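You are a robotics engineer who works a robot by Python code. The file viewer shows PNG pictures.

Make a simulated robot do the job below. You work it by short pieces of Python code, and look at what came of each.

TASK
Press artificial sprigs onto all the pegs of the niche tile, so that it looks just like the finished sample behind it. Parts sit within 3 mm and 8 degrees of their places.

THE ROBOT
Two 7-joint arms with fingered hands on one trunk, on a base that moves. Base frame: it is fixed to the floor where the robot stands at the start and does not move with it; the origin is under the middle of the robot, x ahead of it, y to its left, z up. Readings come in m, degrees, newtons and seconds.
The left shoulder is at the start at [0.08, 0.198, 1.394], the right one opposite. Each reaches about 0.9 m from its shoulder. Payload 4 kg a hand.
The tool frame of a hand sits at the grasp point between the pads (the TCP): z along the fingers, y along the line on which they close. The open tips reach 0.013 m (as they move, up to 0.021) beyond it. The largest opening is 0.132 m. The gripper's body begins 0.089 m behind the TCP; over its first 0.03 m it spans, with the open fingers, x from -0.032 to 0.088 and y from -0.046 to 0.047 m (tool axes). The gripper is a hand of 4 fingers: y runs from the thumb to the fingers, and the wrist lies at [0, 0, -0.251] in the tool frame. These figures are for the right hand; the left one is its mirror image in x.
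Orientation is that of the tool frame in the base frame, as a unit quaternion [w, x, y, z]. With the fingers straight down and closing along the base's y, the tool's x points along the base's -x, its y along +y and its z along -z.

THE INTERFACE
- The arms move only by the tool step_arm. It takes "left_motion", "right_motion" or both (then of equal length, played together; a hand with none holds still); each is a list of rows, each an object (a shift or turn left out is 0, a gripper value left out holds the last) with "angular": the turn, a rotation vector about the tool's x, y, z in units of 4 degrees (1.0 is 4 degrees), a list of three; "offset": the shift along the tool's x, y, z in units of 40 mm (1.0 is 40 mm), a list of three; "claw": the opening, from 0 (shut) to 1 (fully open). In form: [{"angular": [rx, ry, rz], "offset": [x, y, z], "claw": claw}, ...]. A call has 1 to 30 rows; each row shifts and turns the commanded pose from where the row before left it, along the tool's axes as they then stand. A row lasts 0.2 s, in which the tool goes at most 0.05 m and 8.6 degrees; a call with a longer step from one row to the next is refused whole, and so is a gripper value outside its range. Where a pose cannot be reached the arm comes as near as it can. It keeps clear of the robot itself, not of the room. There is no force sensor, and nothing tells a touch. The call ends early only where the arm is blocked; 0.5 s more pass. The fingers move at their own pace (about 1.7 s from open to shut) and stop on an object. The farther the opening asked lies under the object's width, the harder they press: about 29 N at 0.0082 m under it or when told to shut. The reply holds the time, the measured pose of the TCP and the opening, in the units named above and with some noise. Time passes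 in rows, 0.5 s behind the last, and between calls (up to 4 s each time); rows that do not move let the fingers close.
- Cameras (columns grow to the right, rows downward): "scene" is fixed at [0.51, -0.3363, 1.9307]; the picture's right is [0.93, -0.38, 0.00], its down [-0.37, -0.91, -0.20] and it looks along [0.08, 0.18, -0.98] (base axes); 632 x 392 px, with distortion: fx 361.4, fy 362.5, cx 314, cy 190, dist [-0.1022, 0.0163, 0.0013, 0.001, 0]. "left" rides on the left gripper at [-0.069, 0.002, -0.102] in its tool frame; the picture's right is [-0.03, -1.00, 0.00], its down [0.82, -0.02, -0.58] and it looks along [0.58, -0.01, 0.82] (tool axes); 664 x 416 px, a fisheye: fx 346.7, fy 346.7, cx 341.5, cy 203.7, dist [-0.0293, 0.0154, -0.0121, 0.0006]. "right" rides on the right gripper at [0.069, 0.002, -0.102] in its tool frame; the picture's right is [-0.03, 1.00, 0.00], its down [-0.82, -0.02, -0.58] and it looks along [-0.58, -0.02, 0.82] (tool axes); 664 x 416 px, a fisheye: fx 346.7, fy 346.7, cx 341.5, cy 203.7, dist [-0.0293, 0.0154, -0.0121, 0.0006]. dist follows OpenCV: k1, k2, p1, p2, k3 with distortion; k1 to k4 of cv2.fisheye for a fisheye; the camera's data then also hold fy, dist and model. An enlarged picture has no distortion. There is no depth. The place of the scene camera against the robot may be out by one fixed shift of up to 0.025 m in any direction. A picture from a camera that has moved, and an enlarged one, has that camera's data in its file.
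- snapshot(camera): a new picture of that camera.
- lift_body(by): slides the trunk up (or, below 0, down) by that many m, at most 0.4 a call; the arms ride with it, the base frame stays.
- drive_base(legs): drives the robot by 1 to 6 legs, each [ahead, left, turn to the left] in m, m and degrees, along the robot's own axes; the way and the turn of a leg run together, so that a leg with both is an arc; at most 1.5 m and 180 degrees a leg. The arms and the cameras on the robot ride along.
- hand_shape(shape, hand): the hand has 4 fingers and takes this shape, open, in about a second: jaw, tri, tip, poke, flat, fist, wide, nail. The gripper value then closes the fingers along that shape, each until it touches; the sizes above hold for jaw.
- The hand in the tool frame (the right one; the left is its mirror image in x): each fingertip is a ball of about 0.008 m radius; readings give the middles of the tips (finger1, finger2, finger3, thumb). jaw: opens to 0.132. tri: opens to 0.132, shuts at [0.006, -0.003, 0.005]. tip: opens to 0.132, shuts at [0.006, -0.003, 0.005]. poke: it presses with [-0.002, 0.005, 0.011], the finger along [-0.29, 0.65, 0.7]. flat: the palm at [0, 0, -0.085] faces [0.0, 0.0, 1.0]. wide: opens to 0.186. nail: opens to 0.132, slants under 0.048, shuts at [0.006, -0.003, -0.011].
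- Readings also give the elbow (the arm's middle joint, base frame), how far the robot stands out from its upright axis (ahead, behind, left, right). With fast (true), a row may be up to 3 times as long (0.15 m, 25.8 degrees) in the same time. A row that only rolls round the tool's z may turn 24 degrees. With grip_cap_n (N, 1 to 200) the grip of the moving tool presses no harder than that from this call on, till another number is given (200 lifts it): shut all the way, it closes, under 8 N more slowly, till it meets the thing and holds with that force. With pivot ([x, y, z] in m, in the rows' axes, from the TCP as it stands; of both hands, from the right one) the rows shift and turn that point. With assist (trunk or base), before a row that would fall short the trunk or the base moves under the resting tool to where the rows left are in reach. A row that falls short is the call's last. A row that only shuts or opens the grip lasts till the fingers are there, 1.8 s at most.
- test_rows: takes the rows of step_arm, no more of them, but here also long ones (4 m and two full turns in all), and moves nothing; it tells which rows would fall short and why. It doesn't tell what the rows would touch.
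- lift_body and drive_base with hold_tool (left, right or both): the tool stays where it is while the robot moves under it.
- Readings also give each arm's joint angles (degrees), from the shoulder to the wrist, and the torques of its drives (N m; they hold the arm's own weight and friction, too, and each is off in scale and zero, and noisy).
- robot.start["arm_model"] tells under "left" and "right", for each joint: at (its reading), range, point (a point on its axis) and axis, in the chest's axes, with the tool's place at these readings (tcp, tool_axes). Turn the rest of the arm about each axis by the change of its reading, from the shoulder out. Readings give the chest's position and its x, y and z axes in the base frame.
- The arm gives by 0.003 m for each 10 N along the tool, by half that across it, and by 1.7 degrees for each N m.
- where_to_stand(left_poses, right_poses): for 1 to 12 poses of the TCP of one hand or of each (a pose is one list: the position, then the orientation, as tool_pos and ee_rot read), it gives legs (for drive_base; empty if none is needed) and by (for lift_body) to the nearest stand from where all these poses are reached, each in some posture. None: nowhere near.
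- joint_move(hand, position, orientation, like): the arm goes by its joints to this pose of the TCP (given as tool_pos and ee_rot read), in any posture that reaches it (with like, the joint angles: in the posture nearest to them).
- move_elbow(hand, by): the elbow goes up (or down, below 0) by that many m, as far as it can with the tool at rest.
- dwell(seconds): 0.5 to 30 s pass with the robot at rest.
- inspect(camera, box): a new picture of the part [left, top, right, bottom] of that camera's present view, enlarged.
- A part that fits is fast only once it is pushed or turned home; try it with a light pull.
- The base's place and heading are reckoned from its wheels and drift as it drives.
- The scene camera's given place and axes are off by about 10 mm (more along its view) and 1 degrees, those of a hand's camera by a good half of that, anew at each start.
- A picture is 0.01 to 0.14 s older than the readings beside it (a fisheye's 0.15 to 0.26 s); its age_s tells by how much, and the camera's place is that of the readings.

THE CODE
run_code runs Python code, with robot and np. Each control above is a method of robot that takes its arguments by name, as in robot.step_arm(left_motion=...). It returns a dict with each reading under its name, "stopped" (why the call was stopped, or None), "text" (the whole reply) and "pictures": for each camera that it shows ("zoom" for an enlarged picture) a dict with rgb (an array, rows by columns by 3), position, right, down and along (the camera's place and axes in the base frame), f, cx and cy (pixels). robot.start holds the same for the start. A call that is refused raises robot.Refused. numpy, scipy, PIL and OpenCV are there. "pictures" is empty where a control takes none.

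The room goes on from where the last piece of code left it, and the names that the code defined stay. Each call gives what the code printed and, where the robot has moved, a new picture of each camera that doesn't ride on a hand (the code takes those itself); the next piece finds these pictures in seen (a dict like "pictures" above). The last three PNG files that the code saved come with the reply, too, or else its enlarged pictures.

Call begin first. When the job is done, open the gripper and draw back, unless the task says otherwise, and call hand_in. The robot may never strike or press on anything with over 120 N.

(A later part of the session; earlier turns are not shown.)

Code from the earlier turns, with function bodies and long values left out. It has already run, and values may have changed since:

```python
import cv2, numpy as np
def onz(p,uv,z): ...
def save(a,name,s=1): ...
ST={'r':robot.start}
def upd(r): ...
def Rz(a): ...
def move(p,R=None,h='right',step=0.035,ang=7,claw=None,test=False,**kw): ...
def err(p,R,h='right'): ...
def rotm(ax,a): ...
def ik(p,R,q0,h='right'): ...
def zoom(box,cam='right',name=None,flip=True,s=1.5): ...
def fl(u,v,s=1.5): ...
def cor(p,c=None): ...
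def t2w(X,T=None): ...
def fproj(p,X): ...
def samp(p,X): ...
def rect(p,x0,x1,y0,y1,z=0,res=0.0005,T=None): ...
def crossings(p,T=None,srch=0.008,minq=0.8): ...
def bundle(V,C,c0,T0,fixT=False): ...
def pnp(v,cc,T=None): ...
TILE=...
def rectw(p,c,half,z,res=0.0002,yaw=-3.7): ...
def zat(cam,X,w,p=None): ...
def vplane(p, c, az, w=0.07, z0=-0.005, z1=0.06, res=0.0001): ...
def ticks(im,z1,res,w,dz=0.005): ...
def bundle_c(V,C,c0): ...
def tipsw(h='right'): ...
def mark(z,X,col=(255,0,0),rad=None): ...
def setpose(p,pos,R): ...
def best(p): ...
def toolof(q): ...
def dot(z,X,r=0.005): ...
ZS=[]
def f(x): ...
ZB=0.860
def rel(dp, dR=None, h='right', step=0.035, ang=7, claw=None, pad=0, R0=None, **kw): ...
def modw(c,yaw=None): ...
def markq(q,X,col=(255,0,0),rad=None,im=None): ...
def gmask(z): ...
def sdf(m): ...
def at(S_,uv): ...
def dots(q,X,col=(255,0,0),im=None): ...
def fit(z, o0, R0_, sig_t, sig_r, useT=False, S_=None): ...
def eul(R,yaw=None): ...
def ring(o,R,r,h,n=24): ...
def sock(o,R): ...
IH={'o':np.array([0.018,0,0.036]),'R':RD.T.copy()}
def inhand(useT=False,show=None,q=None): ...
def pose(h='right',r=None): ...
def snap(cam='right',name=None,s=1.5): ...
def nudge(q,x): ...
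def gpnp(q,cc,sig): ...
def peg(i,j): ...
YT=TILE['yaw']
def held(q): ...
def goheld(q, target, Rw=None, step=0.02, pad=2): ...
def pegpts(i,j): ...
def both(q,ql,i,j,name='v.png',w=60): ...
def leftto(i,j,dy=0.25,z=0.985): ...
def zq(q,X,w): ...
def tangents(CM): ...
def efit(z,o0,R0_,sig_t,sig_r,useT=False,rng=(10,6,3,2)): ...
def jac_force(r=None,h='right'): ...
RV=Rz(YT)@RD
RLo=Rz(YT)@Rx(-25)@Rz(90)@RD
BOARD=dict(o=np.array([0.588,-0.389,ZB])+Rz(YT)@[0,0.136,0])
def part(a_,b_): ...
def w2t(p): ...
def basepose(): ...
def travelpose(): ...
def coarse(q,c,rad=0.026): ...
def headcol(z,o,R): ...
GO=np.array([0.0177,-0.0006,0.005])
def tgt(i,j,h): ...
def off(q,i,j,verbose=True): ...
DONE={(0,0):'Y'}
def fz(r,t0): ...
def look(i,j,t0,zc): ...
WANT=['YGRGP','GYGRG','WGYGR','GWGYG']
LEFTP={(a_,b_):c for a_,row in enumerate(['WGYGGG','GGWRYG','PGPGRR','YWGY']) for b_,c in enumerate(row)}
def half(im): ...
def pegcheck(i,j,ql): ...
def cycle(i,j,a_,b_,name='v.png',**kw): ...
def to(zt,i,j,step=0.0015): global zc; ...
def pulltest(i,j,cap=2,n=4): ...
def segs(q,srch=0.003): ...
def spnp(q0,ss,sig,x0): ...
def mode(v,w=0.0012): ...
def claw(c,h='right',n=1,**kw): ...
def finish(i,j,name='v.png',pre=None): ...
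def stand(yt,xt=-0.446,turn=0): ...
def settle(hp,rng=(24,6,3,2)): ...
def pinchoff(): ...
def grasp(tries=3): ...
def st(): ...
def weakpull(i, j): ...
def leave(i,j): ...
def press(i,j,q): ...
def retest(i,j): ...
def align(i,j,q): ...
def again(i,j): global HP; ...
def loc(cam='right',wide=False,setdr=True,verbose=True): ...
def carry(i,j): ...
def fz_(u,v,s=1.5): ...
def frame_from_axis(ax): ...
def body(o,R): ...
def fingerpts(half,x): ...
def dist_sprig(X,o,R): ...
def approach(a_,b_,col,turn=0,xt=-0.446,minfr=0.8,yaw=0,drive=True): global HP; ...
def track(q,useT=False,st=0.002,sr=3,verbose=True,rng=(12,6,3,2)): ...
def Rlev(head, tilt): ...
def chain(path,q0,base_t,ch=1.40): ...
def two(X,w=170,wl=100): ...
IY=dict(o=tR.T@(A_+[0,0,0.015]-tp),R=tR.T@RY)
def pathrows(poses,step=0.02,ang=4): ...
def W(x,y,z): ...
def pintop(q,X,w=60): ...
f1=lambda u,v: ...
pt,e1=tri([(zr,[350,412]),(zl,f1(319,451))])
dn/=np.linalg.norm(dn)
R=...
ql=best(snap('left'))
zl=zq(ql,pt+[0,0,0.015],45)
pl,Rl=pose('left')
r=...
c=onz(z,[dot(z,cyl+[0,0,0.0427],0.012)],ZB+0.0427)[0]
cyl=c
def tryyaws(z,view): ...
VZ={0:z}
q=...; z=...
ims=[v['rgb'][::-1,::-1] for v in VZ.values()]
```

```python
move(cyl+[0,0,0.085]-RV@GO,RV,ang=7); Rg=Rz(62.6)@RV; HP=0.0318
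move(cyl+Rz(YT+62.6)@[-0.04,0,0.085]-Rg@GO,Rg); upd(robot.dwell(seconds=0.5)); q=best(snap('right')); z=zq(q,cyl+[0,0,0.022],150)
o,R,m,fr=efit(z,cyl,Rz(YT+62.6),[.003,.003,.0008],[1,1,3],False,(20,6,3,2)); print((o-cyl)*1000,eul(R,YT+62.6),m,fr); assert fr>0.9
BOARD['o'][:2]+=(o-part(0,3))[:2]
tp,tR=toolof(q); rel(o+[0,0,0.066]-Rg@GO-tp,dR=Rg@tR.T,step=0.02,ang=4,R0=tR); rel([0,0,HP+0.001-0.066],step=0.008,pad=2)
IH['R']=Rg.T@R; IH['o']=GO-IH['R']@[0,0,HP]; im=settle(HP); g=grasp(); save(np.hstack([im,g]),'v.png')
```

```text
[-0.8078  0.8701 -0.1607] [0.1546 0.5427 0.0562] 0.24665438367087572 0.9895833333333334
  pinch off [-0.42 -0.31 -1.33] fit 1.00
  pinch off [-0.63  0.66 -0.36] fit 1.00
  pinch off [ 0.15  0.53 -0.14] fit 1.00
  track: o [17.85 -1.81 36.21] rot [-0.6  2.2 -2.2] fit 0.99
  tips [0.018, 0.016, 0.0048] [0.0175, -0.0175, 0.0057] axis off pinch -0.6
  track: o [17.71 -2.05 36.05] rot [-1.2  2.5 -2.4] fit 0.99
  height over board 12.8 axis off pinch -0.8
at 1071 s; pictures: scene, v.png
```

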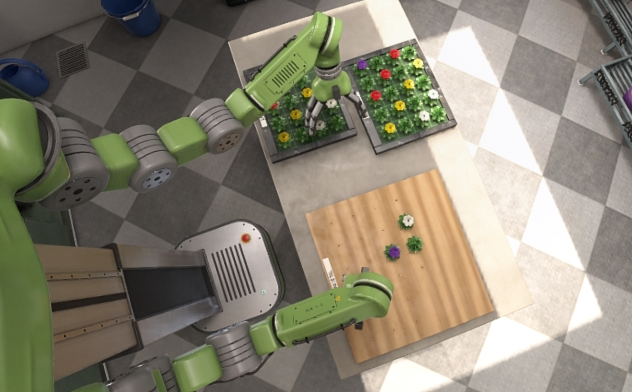

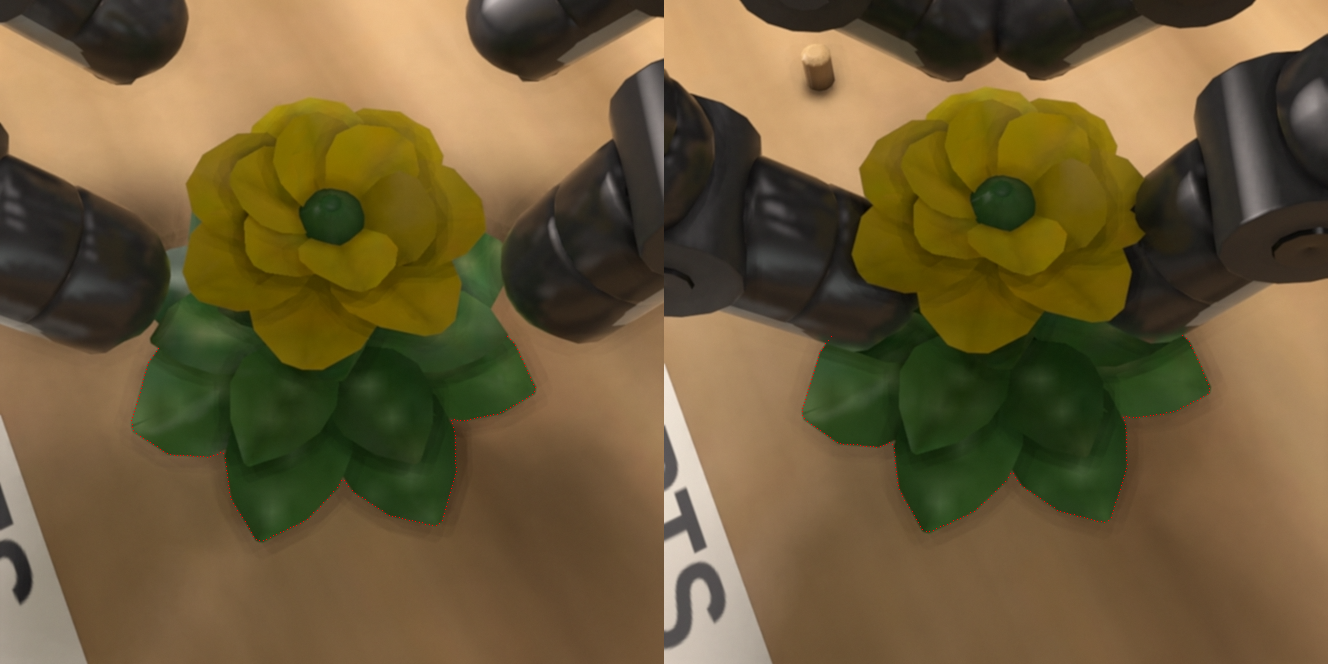

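```python
pl,Rl=pose('left'); move(pl+Rz(YT)@[-0.05,-0.12,0],Rl,h='left')
finish(3,3,'v1.png',[im,g])
```

```text
base [-0.442  0.37 ] -1.9 chest 1.3743
  track: o [17.58 -2.15 35.72] rot [-1.9  2.7 -2.2] fit 0.95
right grid n 34 [20, 14] res 0.09 [-5.5 -2.3 -0. ] [0.03 0.   1.51]
  peg seen at dx 0.3 mm, contrast 50
  socket-peg mm [-4.78 -0.21 85.04] tilt [0.3 0.2 1.9]
right grid n 21 [12, 9] res 0.11 [ 0.4 -0.1  1.3] [-0.   -0.02 -0.  ]
  track: o [17.64 -2.2  35.35] rot [-2.   2.7 -2.2] fit 0.99
  socket-peg mm [-1.87 -0.42 24.73] tilt [-0.3  0.6 -0.1]
  socket-peg mm [ 0.5   0.24 12.46] tilt [-0.2  1.1 -0.1]
  peg seen at dx 0.4 mm, contrast 55
  cmd 7.5 sock [ 0.76 -0.26  8.61] tilt [-0.4  1.6 -0.1] hand [17.9 -2.2 35.3] F -0 fit 0.99 n 7
  cmd 4.0 sock [0.21 0.08 5.12] tilt [-0.2  2.1 -0.1] hand [18.1 -2.2 35.3] F -0 fit 0.99 n 7
  cmd -6.0 sock [-0.17  0.08 -0.03] tilt [-0.1  1.4 -0.1] hand [18.  -2.3 35.1] F 3 fit 0.98 n 9
  weak pinch tips [0.0189, 0.0119, -0.0101, -0.0198]
  weak pinch tips [0.0181, 0.0068, -0.0066, -0.0173]
  cmd 0.0 sock [-0.22  0.12  0.06] tilt [-0.1  1.2 -0.1] hand [19.6 -2.2 36.7] F -1 fit 1.00 n 6
  cmd 2.0 sock [-0.13  0.11  0.07] tilt [-0.1  1.1 -0.1] hand [19.7 -1.9 37. ] F -3 fit 1.00 n 7
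  cmd 3.0 sock [-0.16  0.13  0.14] tilt [-0.   1.1 -0. ] hand [20.  -1.9 37.8] F -5 fit 1.00 n 7
placed (3, 3) [-0.19  0.12  0.08] [ 0.1  1.3 -0.1] fit 1.00 n 9
at 1103 s; pictures: scene, v1.png
```

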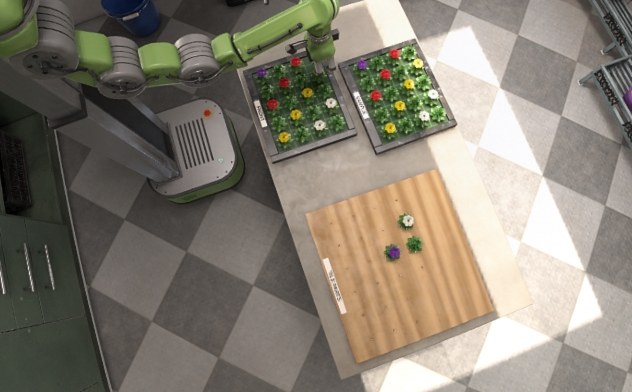

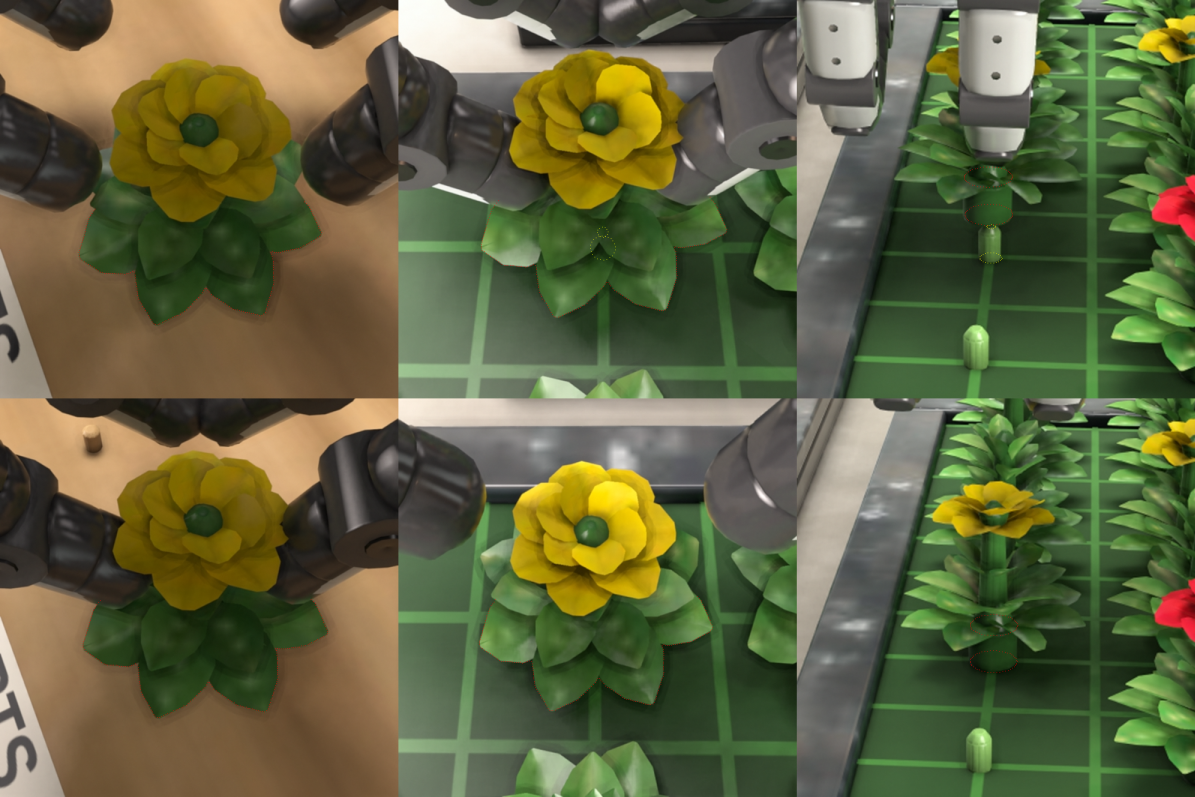

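```python
ims=approach(3,2,'G',turn=20,xt=-0.44); g=grasp(); del LEFTP[(3,2)]; save(np.hstack([ims[1],g]),'v.png')
```

```text
base [-0.436 -0.268] 19.3 chest 1.3739
found G [62. 94. 44.] score 2.00 shift [-1.8 -1.6  0.4] rot [-0.1  0.5 -0.1] res 0.25 1.00
  pinch off [-0.15  0.79 -1.45] fit 1.00
  pinch off [ 0.27  1.25 -1.25] fit 1.00
  pinch off [ 0.34  0.8  -0.59] fit 1.00
  pinch off [ 0.14 -0.54  0.66] fit 1.00
  track: o [17.73 -1.82 36.48] rot [-1.8  1.8 -1. ] fit 0.99
  tips [0.0176, 0.0177, 0.0047] [0.0182, -0.0165, 0.0055] axis off pinch -0.5
  track: o [17.67 -1.41 36.59] rot [-1.3  2.1 -1.2] fit 1.00
  height over board 14.3 axis off pinch -0.7
at 1120 s; pictures: scene, v.png
```

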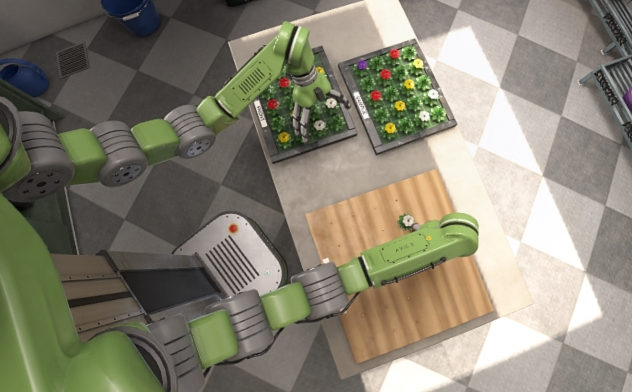

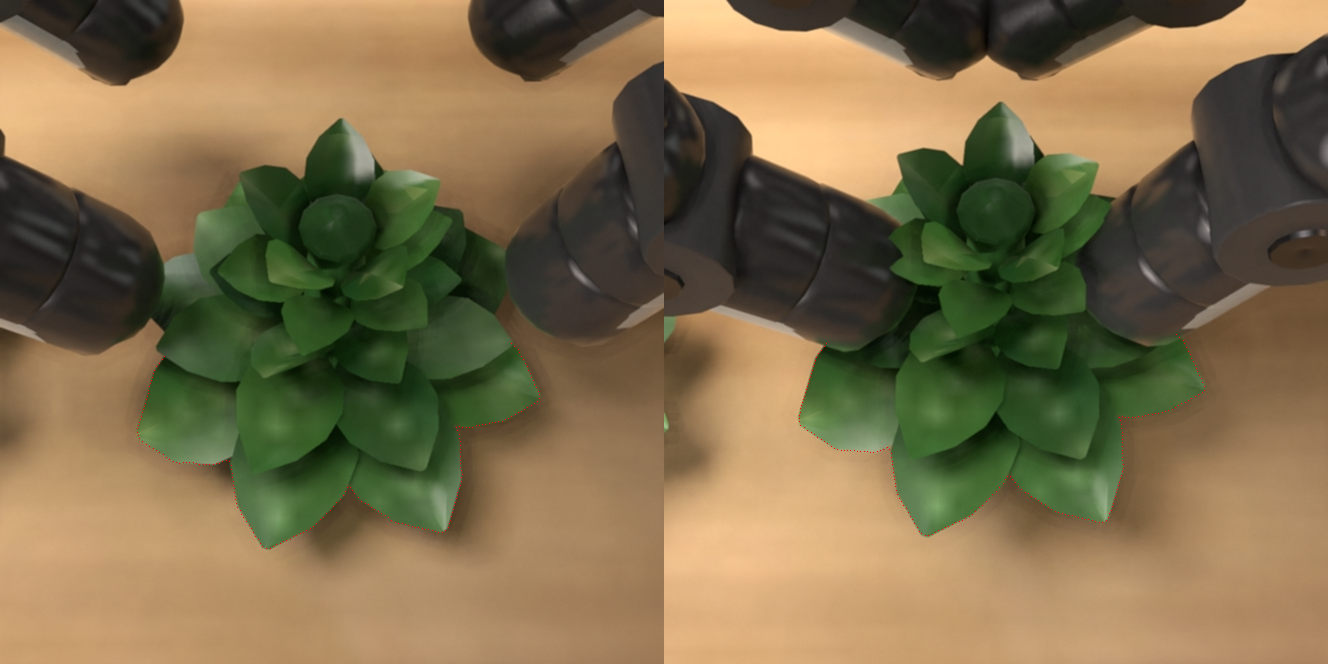

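```python
q=carry(3,4); q=align(3,4,q); ql=loc('left'); both(q,ql,3,4,w=50); print(pegcheck(3,4,ql),q['n'])
```

```text
base [-0.457  0.406] -0.4 chest 1.3746
  track: o [17.18 -1.21 36.62] rot [-0.5  1.6 -0.4] fit 0.94
right grid n 24 [15, 9] res 0.10 [0.8 0.5 0.1] [-0.    0.01  1.17]
  peg seen at dx 0.3 mm, contrast 78
  socket-peg mm [-0.3   0.84 85.12] tilt [-0.8  0.3  1. ]
right grid n 17 [10, 7] res 0.07 [-0.7 -1.   0.2] [-0.01  0.01 -0.01]
  track: o [17.32 -1.16 35.97] rot [-1.2  2.  -0. ] fit 0.98
  socket-peg mm [ 0.63  0.16 24.36] tilt [0.1 1.3 0.3]
  socket-peg mm [-0.39 -1.18 13.24] tilt [-0.1  1.1  0.4]
  socket-peg mm [-0.38 -0.06 13.93] tilt [-0.1  1.1  0.4]
left grid n 11 [11, 0] res 0.07 [-1.4  0.1  0.1] [-0.    0.02  0.07]
  peg seen at dx 0.4 mm, contrast 81
(np.float64(0.3999999999999438), np.float64(80.76576141294886)) 6
at 1138 s; pictures: scene, v.png
```

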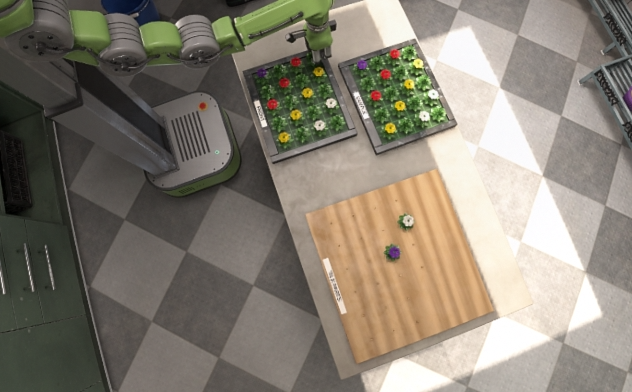

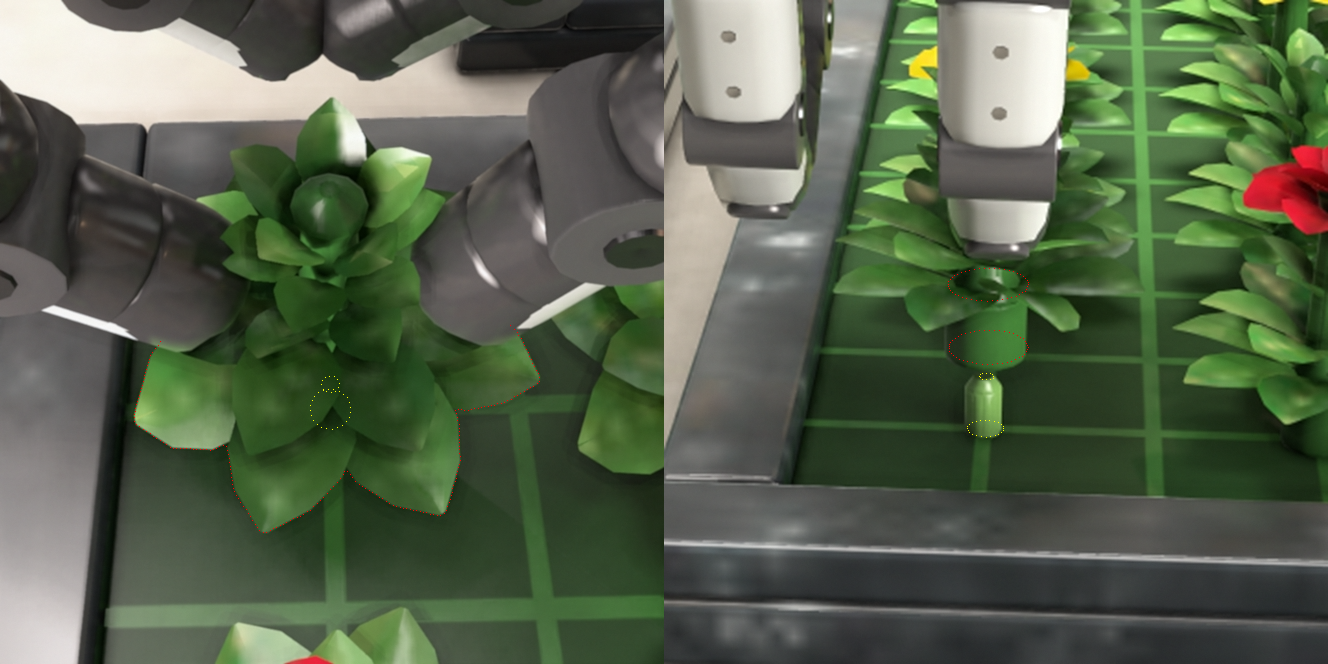

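```python
save(half(press(3,4,q)),'v.png')
print([''.join(DONE.get((i,j),'.') for j in range(5)) for i in range(4)],WANT)
```

```text
cmd 7.5 sock [-0.06  0.76  7.99] tilt [-0.2  0.7  0.4] hand [17.1 -1.2 36. ] F 0 fit 0.98 n 6
  cmd 4.0 sock [0.2  0.1  4.74] tilt [-0.1  1.8  0.6] hand [17.7 -1.2 36. ] F 0 fit 0.98 n 6
  cmd -6.0 sock [-0.17  0.16  0.17] tilt [0.1 1.3 0.6] hand [17.6 -1.5 35.5] F 6 fit 0.99 n 6
  weak pinch tips [0.02, 0.011, -0.0095, -0.0191]
  weak pinch tips [0.0173, 0.0073, -0.0045, -0.0172]
  cmd 0.0 sock [-0.1   0.12  0.08] tilt [0.2 1.  0.6] hand [18.2 -0.8 36.7] F 0 fit 0.98 n 5
  cmd 2.0 sock [-0.05  0.13  0.08] tilt [0.2 0.9 0.6] hand [17.9 -1.5 37.6] F -1 fit 0.99 n 6
  cmd 3.0 sock [-0.14  0.2   0.32] tilt [0.3 1.  0.6] hand [18.  -1.3 38. ] F -2 fit 0.98 n 6
placed (3, 4) [-0.01  0.01 -0.5 ] [0.1 1.  0.5] fit 1.00 n 6
['YGRGP', 'GYGRG', 'WGYGR', 'GWGYG'] ['YGRGP', 'GYGRG', 'WGYGR', 'GWGYG']
at 1152 s; pictures: scene, v.png
```

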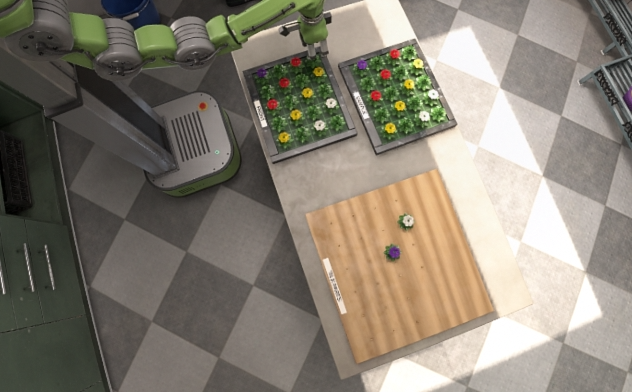

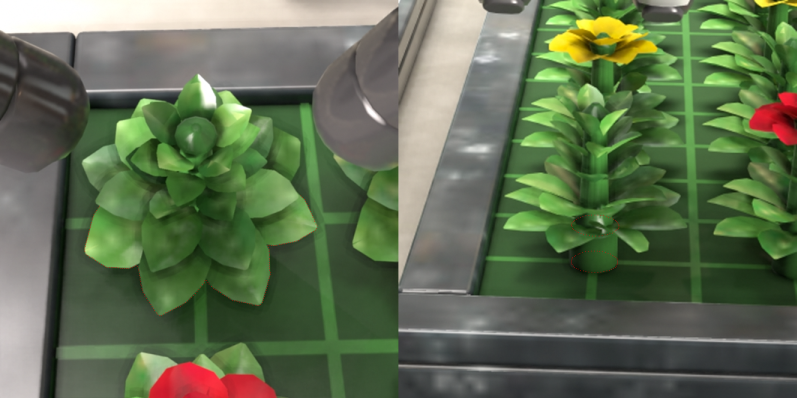

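```python
travelpose(); claw(0.045/0.132,grip_cap_n=6)
pl,Rl=pose('left'); rel([0,0,0.02],h='left')
stand(0.11)
YAW0={(0,0):1.7,(1,0):.8,(2,0):-.1,(3,0):-1.6,(0,1):0,(1,1):.3,(2,1):-.2,(3,1):-.8,(0,2):.6,(1,2):.2,(2,2):0,(3,2):-.2,(0,3):.2,(1,3):.2,(2,3):-.2,(3,3):-.1,(0,4):.1,(1,4):-1.4,(2,4):-.2,(3,4):.5}
move(peg(2,4)+Rz(YT)@[0,0.25,0.14],RLo,h='left')
move(peg(1,2)+[0,0,0.12]-RV@GO,RV); upd(robot.dwell(seconds=0.5)); q=loc(wide=True); save(q['rgb'][::-1,::-1],'r.png',1.5)
def survey(i,j):
    move(peg(i,j)+Rz(YT)@[-0.008,0,0.082]-RV@GO,RV,step=0.025); upd(robot.dwell(seconds=0.5)); q=loc(verbose=False)
    z=zq(q,peg(i,j)+[0,0,0.022],150); o,R,m,fr=efit(z,tgt(i,j,0),Rz(YT),[.002]*3,[4]*3,False,(16,6,3,2))
    print((i,j),headcol(z,o,R)[0],WANT[i][j],(Rz(-YT)@(o-tgt(i,j,0))*1000).round(1),eul(R,YT).round(1),'yaw change %.1f'%(eul(R,YT)[2]-YAW0[(i,j)]),'fit %.2f n %d'%(fr,q['n']))
for j in range(5):
    for i in (range(4) if j%2==0 else range(3,-1,-1)): survey(i,j)
```

```text
base [-0.443  0.307] -0.1 chest 1.3754
right grid n 48 [19, 29] res 0.10 [-0.4  0.5 -0. ] [ 0.03 -0.01  0.11]
right grid: too few 1 14
(0, 0) Y Y [ 0.5  0.6 -0.8] [0.3 0.7 1.8] yaw change 0.1 fit 0.99 n 0
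(1, 0) G G [ 0.1  0.2 -0.4] [0.3 0.7 0.9] yaw change 0.1 fit 1.00 n 13
(2, 0) W W [ 0.1  0.1 -0.4] [ 0.3  0.9 -0.1] yaw change -0.0 fit 1.00 n 8
(3, 0) G G [ 0.   0.1 -0. ] [ 0.3  0.8 -1.6] yaw change 0.0 fit 0.99 n 7
(3, 1) W W [-0.   0.1  0. ] [ 0.2  1.  -0.8] yaw change -0.0 fit 1.00 n 7
(2, 1) G G [ 0.1  0.2 -0.2] [ 0.4  0.8 -0.2] yaw change 0.0 fit 1.00 n 13
(1, 1) Y Y [ 0.1  0.1 -0.3] [0.3 0.8 0.3] yaw change -0.0 fit 1.00 n 13
(0, 1) G G [ 0.1  0.2 -0.1] [0.4 0.7 0.1] yaw change 0.1 fit 0.99 n 3
(0, 2) R R [ 0.1  0.2 -0.1] [0.5 0.5 0.6] yaw change 0.0 fit 1.00 n 2
(1, 2) G G [ 0.1  0.2 -0.1] [0.4 0.6 0.2] yaw change -0.0 fit 0.99 n 16
(2, 2) Y Y [ 0.1  0.1 -0.2] [ 0.3  0.8 -0. ] yaw change -0.0 fit 0.99 n 12
(3, 2) G G [-0.   0.1 -0.1] [ 0.4  0.7 -0.2] yaw change 0.0 fit 1.00 n 11
(3, 3) Y Y [ 0.   0.1 -0.4] [ 0.4  0.8 -0.1] yaw change 0.0 fit 1.00 n 7
(2, 3) G G [-0.   0.1 -0.4] [ 0.3  0.7 -0.2] yaw change 0.0 fit 0.99 n 9
(1, 3) R R [ 0.   0.1 -0.1] [0.4 0.7 0.2] yaw change -0.0 fit 0.99 n 10
(0, 3) G G [ 0.1  0.1 -0.1] [0.5 0.5 0.3] yaw change 0.1 fit 1.00 n 3
(0, 4) P P [-0.2  0.2  0.2] [0.4 0.5 0.1] yaw change -0.0 fit 1.00 n 4
(1, 4) G G [-0.1  0.1 -0.2] [ 0.5  0.8 -1.3] yaw change 0.1 fit 1.00 n 12
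(2, 4) R R [-0.1  0.2 -0.1] [ 0.4  1.  -0.2] yaw change 0.0 fit 1.00 n 7
(3, 4) G G [-0.2  0.2  0. ] [0.3 1.1 0.5] yaw change 0.0 fit 1.00 n 8
at 1192 s; pictures: scene, r.png
```

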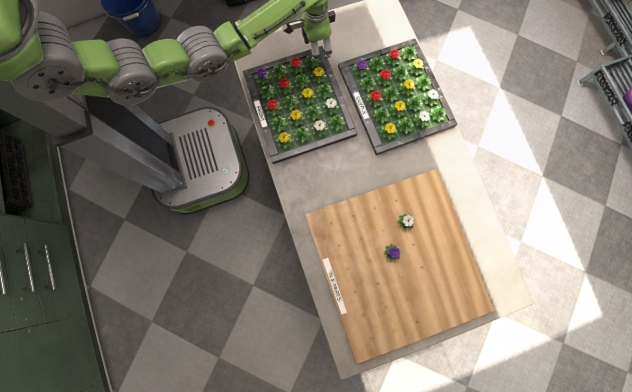

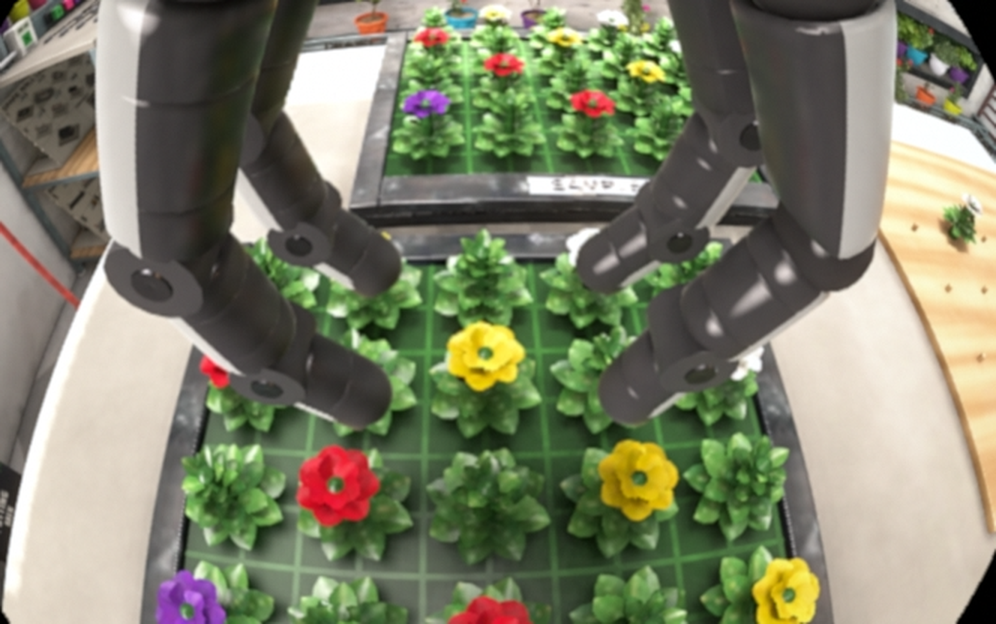

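```python
move(peg(3,1)+[0,0,0.10]-RV@GO,RV); upd(robot.dwell(seconds=0.5)); q=best(snap('right'))
Sn=snap('scene'); fs=onz(Sn,[[376,94]],0.91)[0]-onz(Sn,[[272,105]],0.91)[0]+peg(0,2)   # the sample's near red flower
fs[2]=TILE['o'][2]+0.00075; print(w2t(fs))
tg=fs+Rz(YT)@[-0.075,0,0.10]-RV@GO; t=move(tg,RV,test=True); print(t.split('\n')[0])
if t.startswith('every'):
    move(tg,RV); upd(robot.dwell(seconds=0.5)); q=best(snap('right')); z=zq(q,fs+[0,0,0.022],150)
    u=dot(z,fs+[0,0,0.0427],0.014); c=onz(z,[u],fs[2]+0.0427)[0]; c[2]=fs[2]; os_=[]
    for k in (-1,0,1):
        ck=c+Rz(YT+1.5)@[0,k*0.055,0]; z=zq(q,ck+[0,0,0.022],150); o,R,m,fr=efit(z,ck,Rz(YT+1.5),[.003]*3,[3,3,5],False,(20,6,3,2)); os_.append(o); print(k,w2t(o)*1000,eul(R,YT).round(1),round(fr,2))
    d=Rz(-YT)@(os_[2]-os_[0]); print('sample frame yaw against the tile',np.degrees(np.arctan2(-d[0],d[1])))
travelpose(); rel([0,0,0.04],step=0.02); claw(1.0,grip_cap_n=200)
move(W(0.02,0.11,1.04),RV); move(W(0.04,0.45,1.04),RLo,h='left')
r=upd(robot.drive_base(legs=[[-0.20,0.0,0.0]])); print(w2t(pose()[0]),w2t(pose('left')[0]),r['right_gripper_width'],r['left_gripper_width'])
upd(robot.dwell(seconds=2))
z=robot.inspect(camera='scene',box=[236,30,464,172])['pictures']['zoom']; save(z['rgb'],'v1.png',2)
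z=robot.inspect(camera='scene',box=[350,195,450,275])['pictures']['zoom']; save(z['rgb'],'v2.png',1.3)
```

```text
[0.3142 0.0437 0.0008]
every row is in reach
Traceback (most recent call last):
  File "code96", line 8, in <module>
    u=dot(z,fs+[0,0,0.0427],0.014); c=onz(z,[u],fs[2]+0.0427)[0]; c[2]=fs[2]; os_=[]
                                      ~~~^^^^^^^^^^^^^^^^^^^^
  File "code3", line 23, in onz
    d=ray(p,uv); o=np.array(p['position'],float)
  File "code3", line 12, in ray
    uv=np.array(uv,float).reshape(-1,1,2)
ValueError: cannot reshape array of size 1 into shape (1,2)
at 1196 s; pictures: scene, 2337_zoom.png
```

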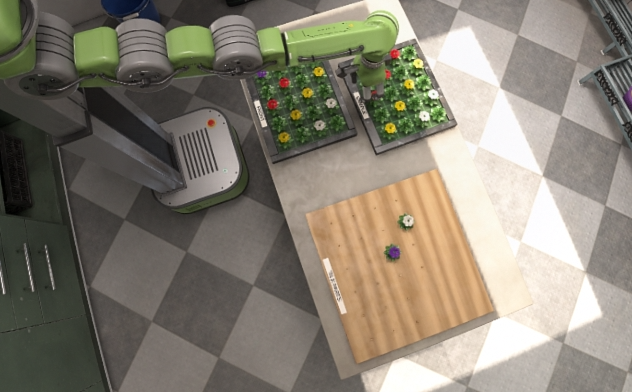

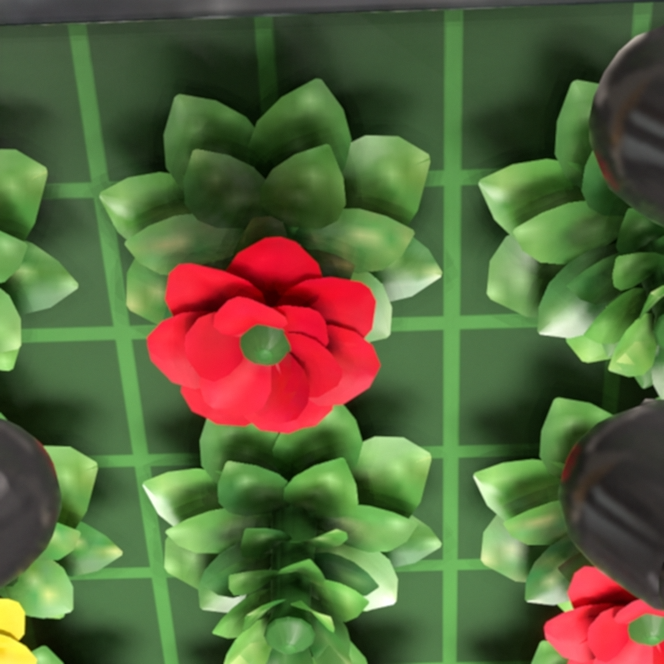

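```python
c=onz(z,[[265,346]],fs[2]+0.0427)[0]; c[2]=fs[2]; os_=[]
for k in (-1,0,1):
    ck=c+Rz(YT+1.5)@[0,k*0.055,0]; z=zq(q,ck+[0,0,0.022],150); o,R,m,fr=efit(z,ck,Rz(YT+1.5),[.003]*3,[3,3,5],False,(20,6,3,2)); os_.append(o); print(k,w2t(o)*1000,eul(R,YT).round(1),round(fr,2))
d=Rz(-YT)@(os_[2]-os_[0]); print('sample frame yaw against the tile',np.degrees(np.arctan2(-d[0],d[1])))
travelpose(); rel([0,0,0.04],step=0.02); claw(1.0,grip_cap_n=200)
move(W(0.02,0.11,1.03),RV); move(W(0.06,0.45,1.02),RLo,h='left')
r=upd(robot.drive_base(legs=[[-0.22,0.0,0.0]])); print(w2t(pose()[0]),w2t(pose('left')[0]),r['right_gripper_width'],r['left_gripper_width'])
upd(robot.dwell(seconds=2))
z=robot.inspect(camera='scene',box=[236,30,464,172])['pictures']['zoom']; save(z['rgb'],'v1.png',2)
z=robot.inspect(camera='scene',box=[350,195,450,275])['pictures']['zoom']; save(z['rgb'],'v2.png',1.3)
```

```text
-1 [302.0219 -20.3926   0.7323] [ 0.3 -0.   1.3] 0.26
0 [300.9988  34.5908   0.5841] [-0.   0.4  2. ] 1.0
1 [299.4221  89.2255   0.0125] [-1.4  1.6  1.8] 0.55
sample frame yaw against the tile 1.3585807068909406
[-0.2067  0.1077  0.1643] [-0.1692  0.4482  0.154 ] 0.1321 0.1319
at 1207 s; pictures: scene, v1.png, v2.png
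```

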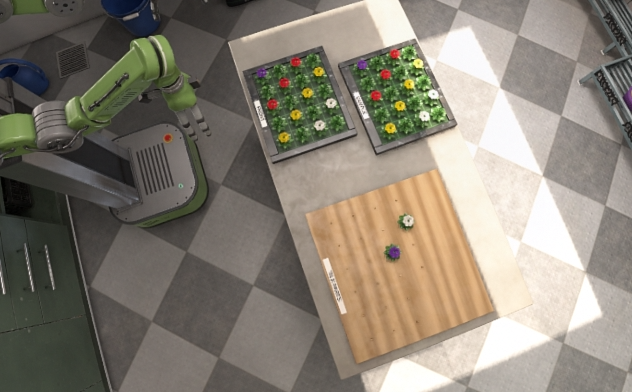

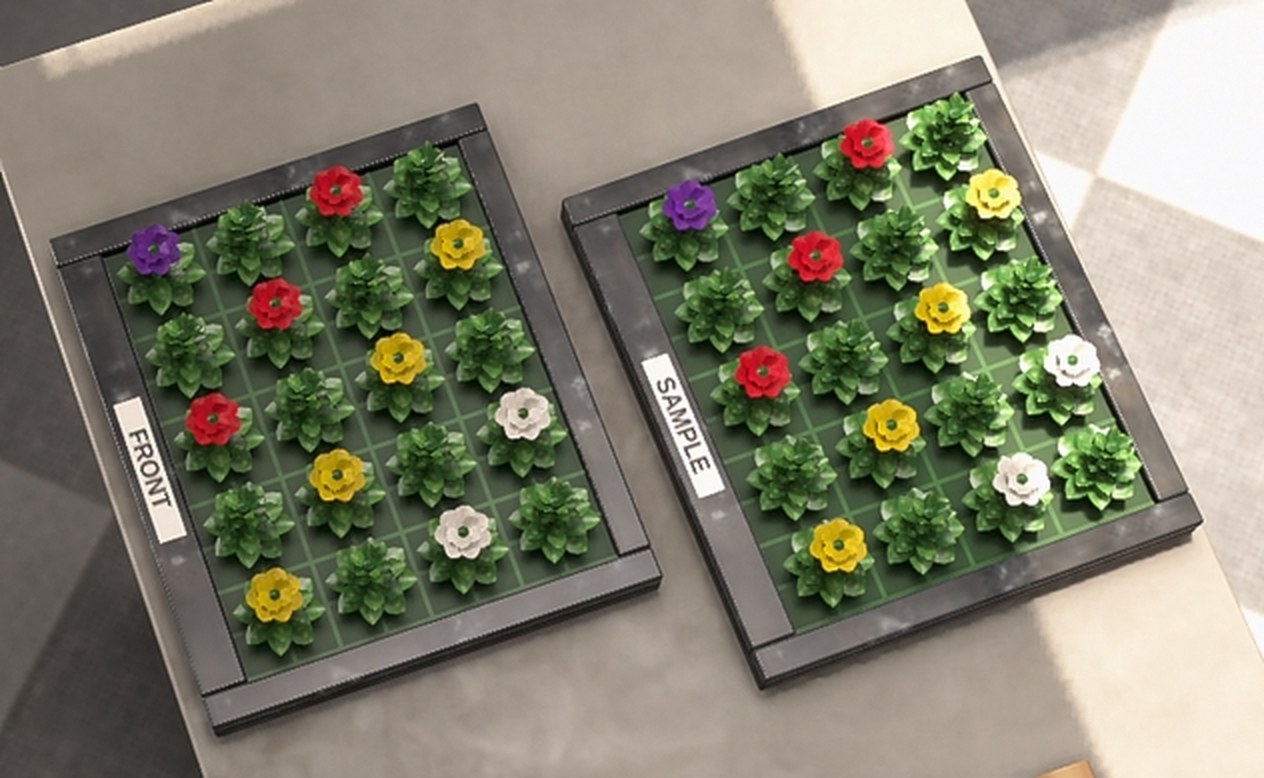

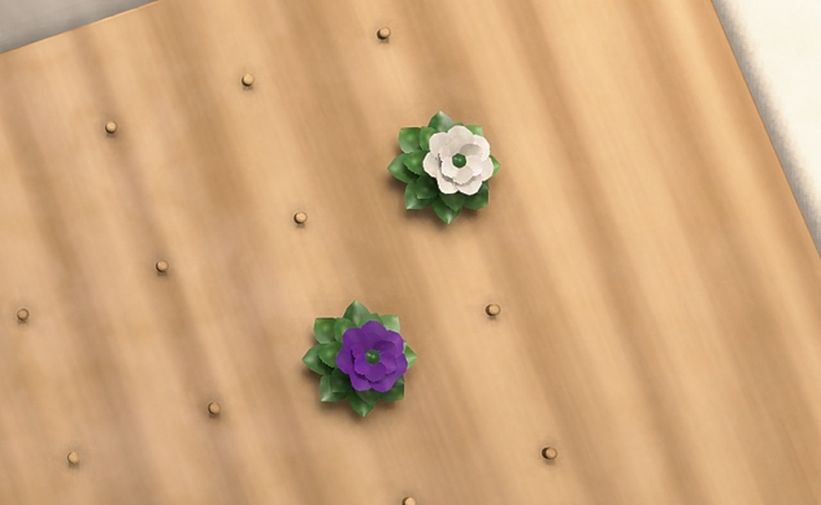

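Request:
hand_in()

```text
Handed in.
```

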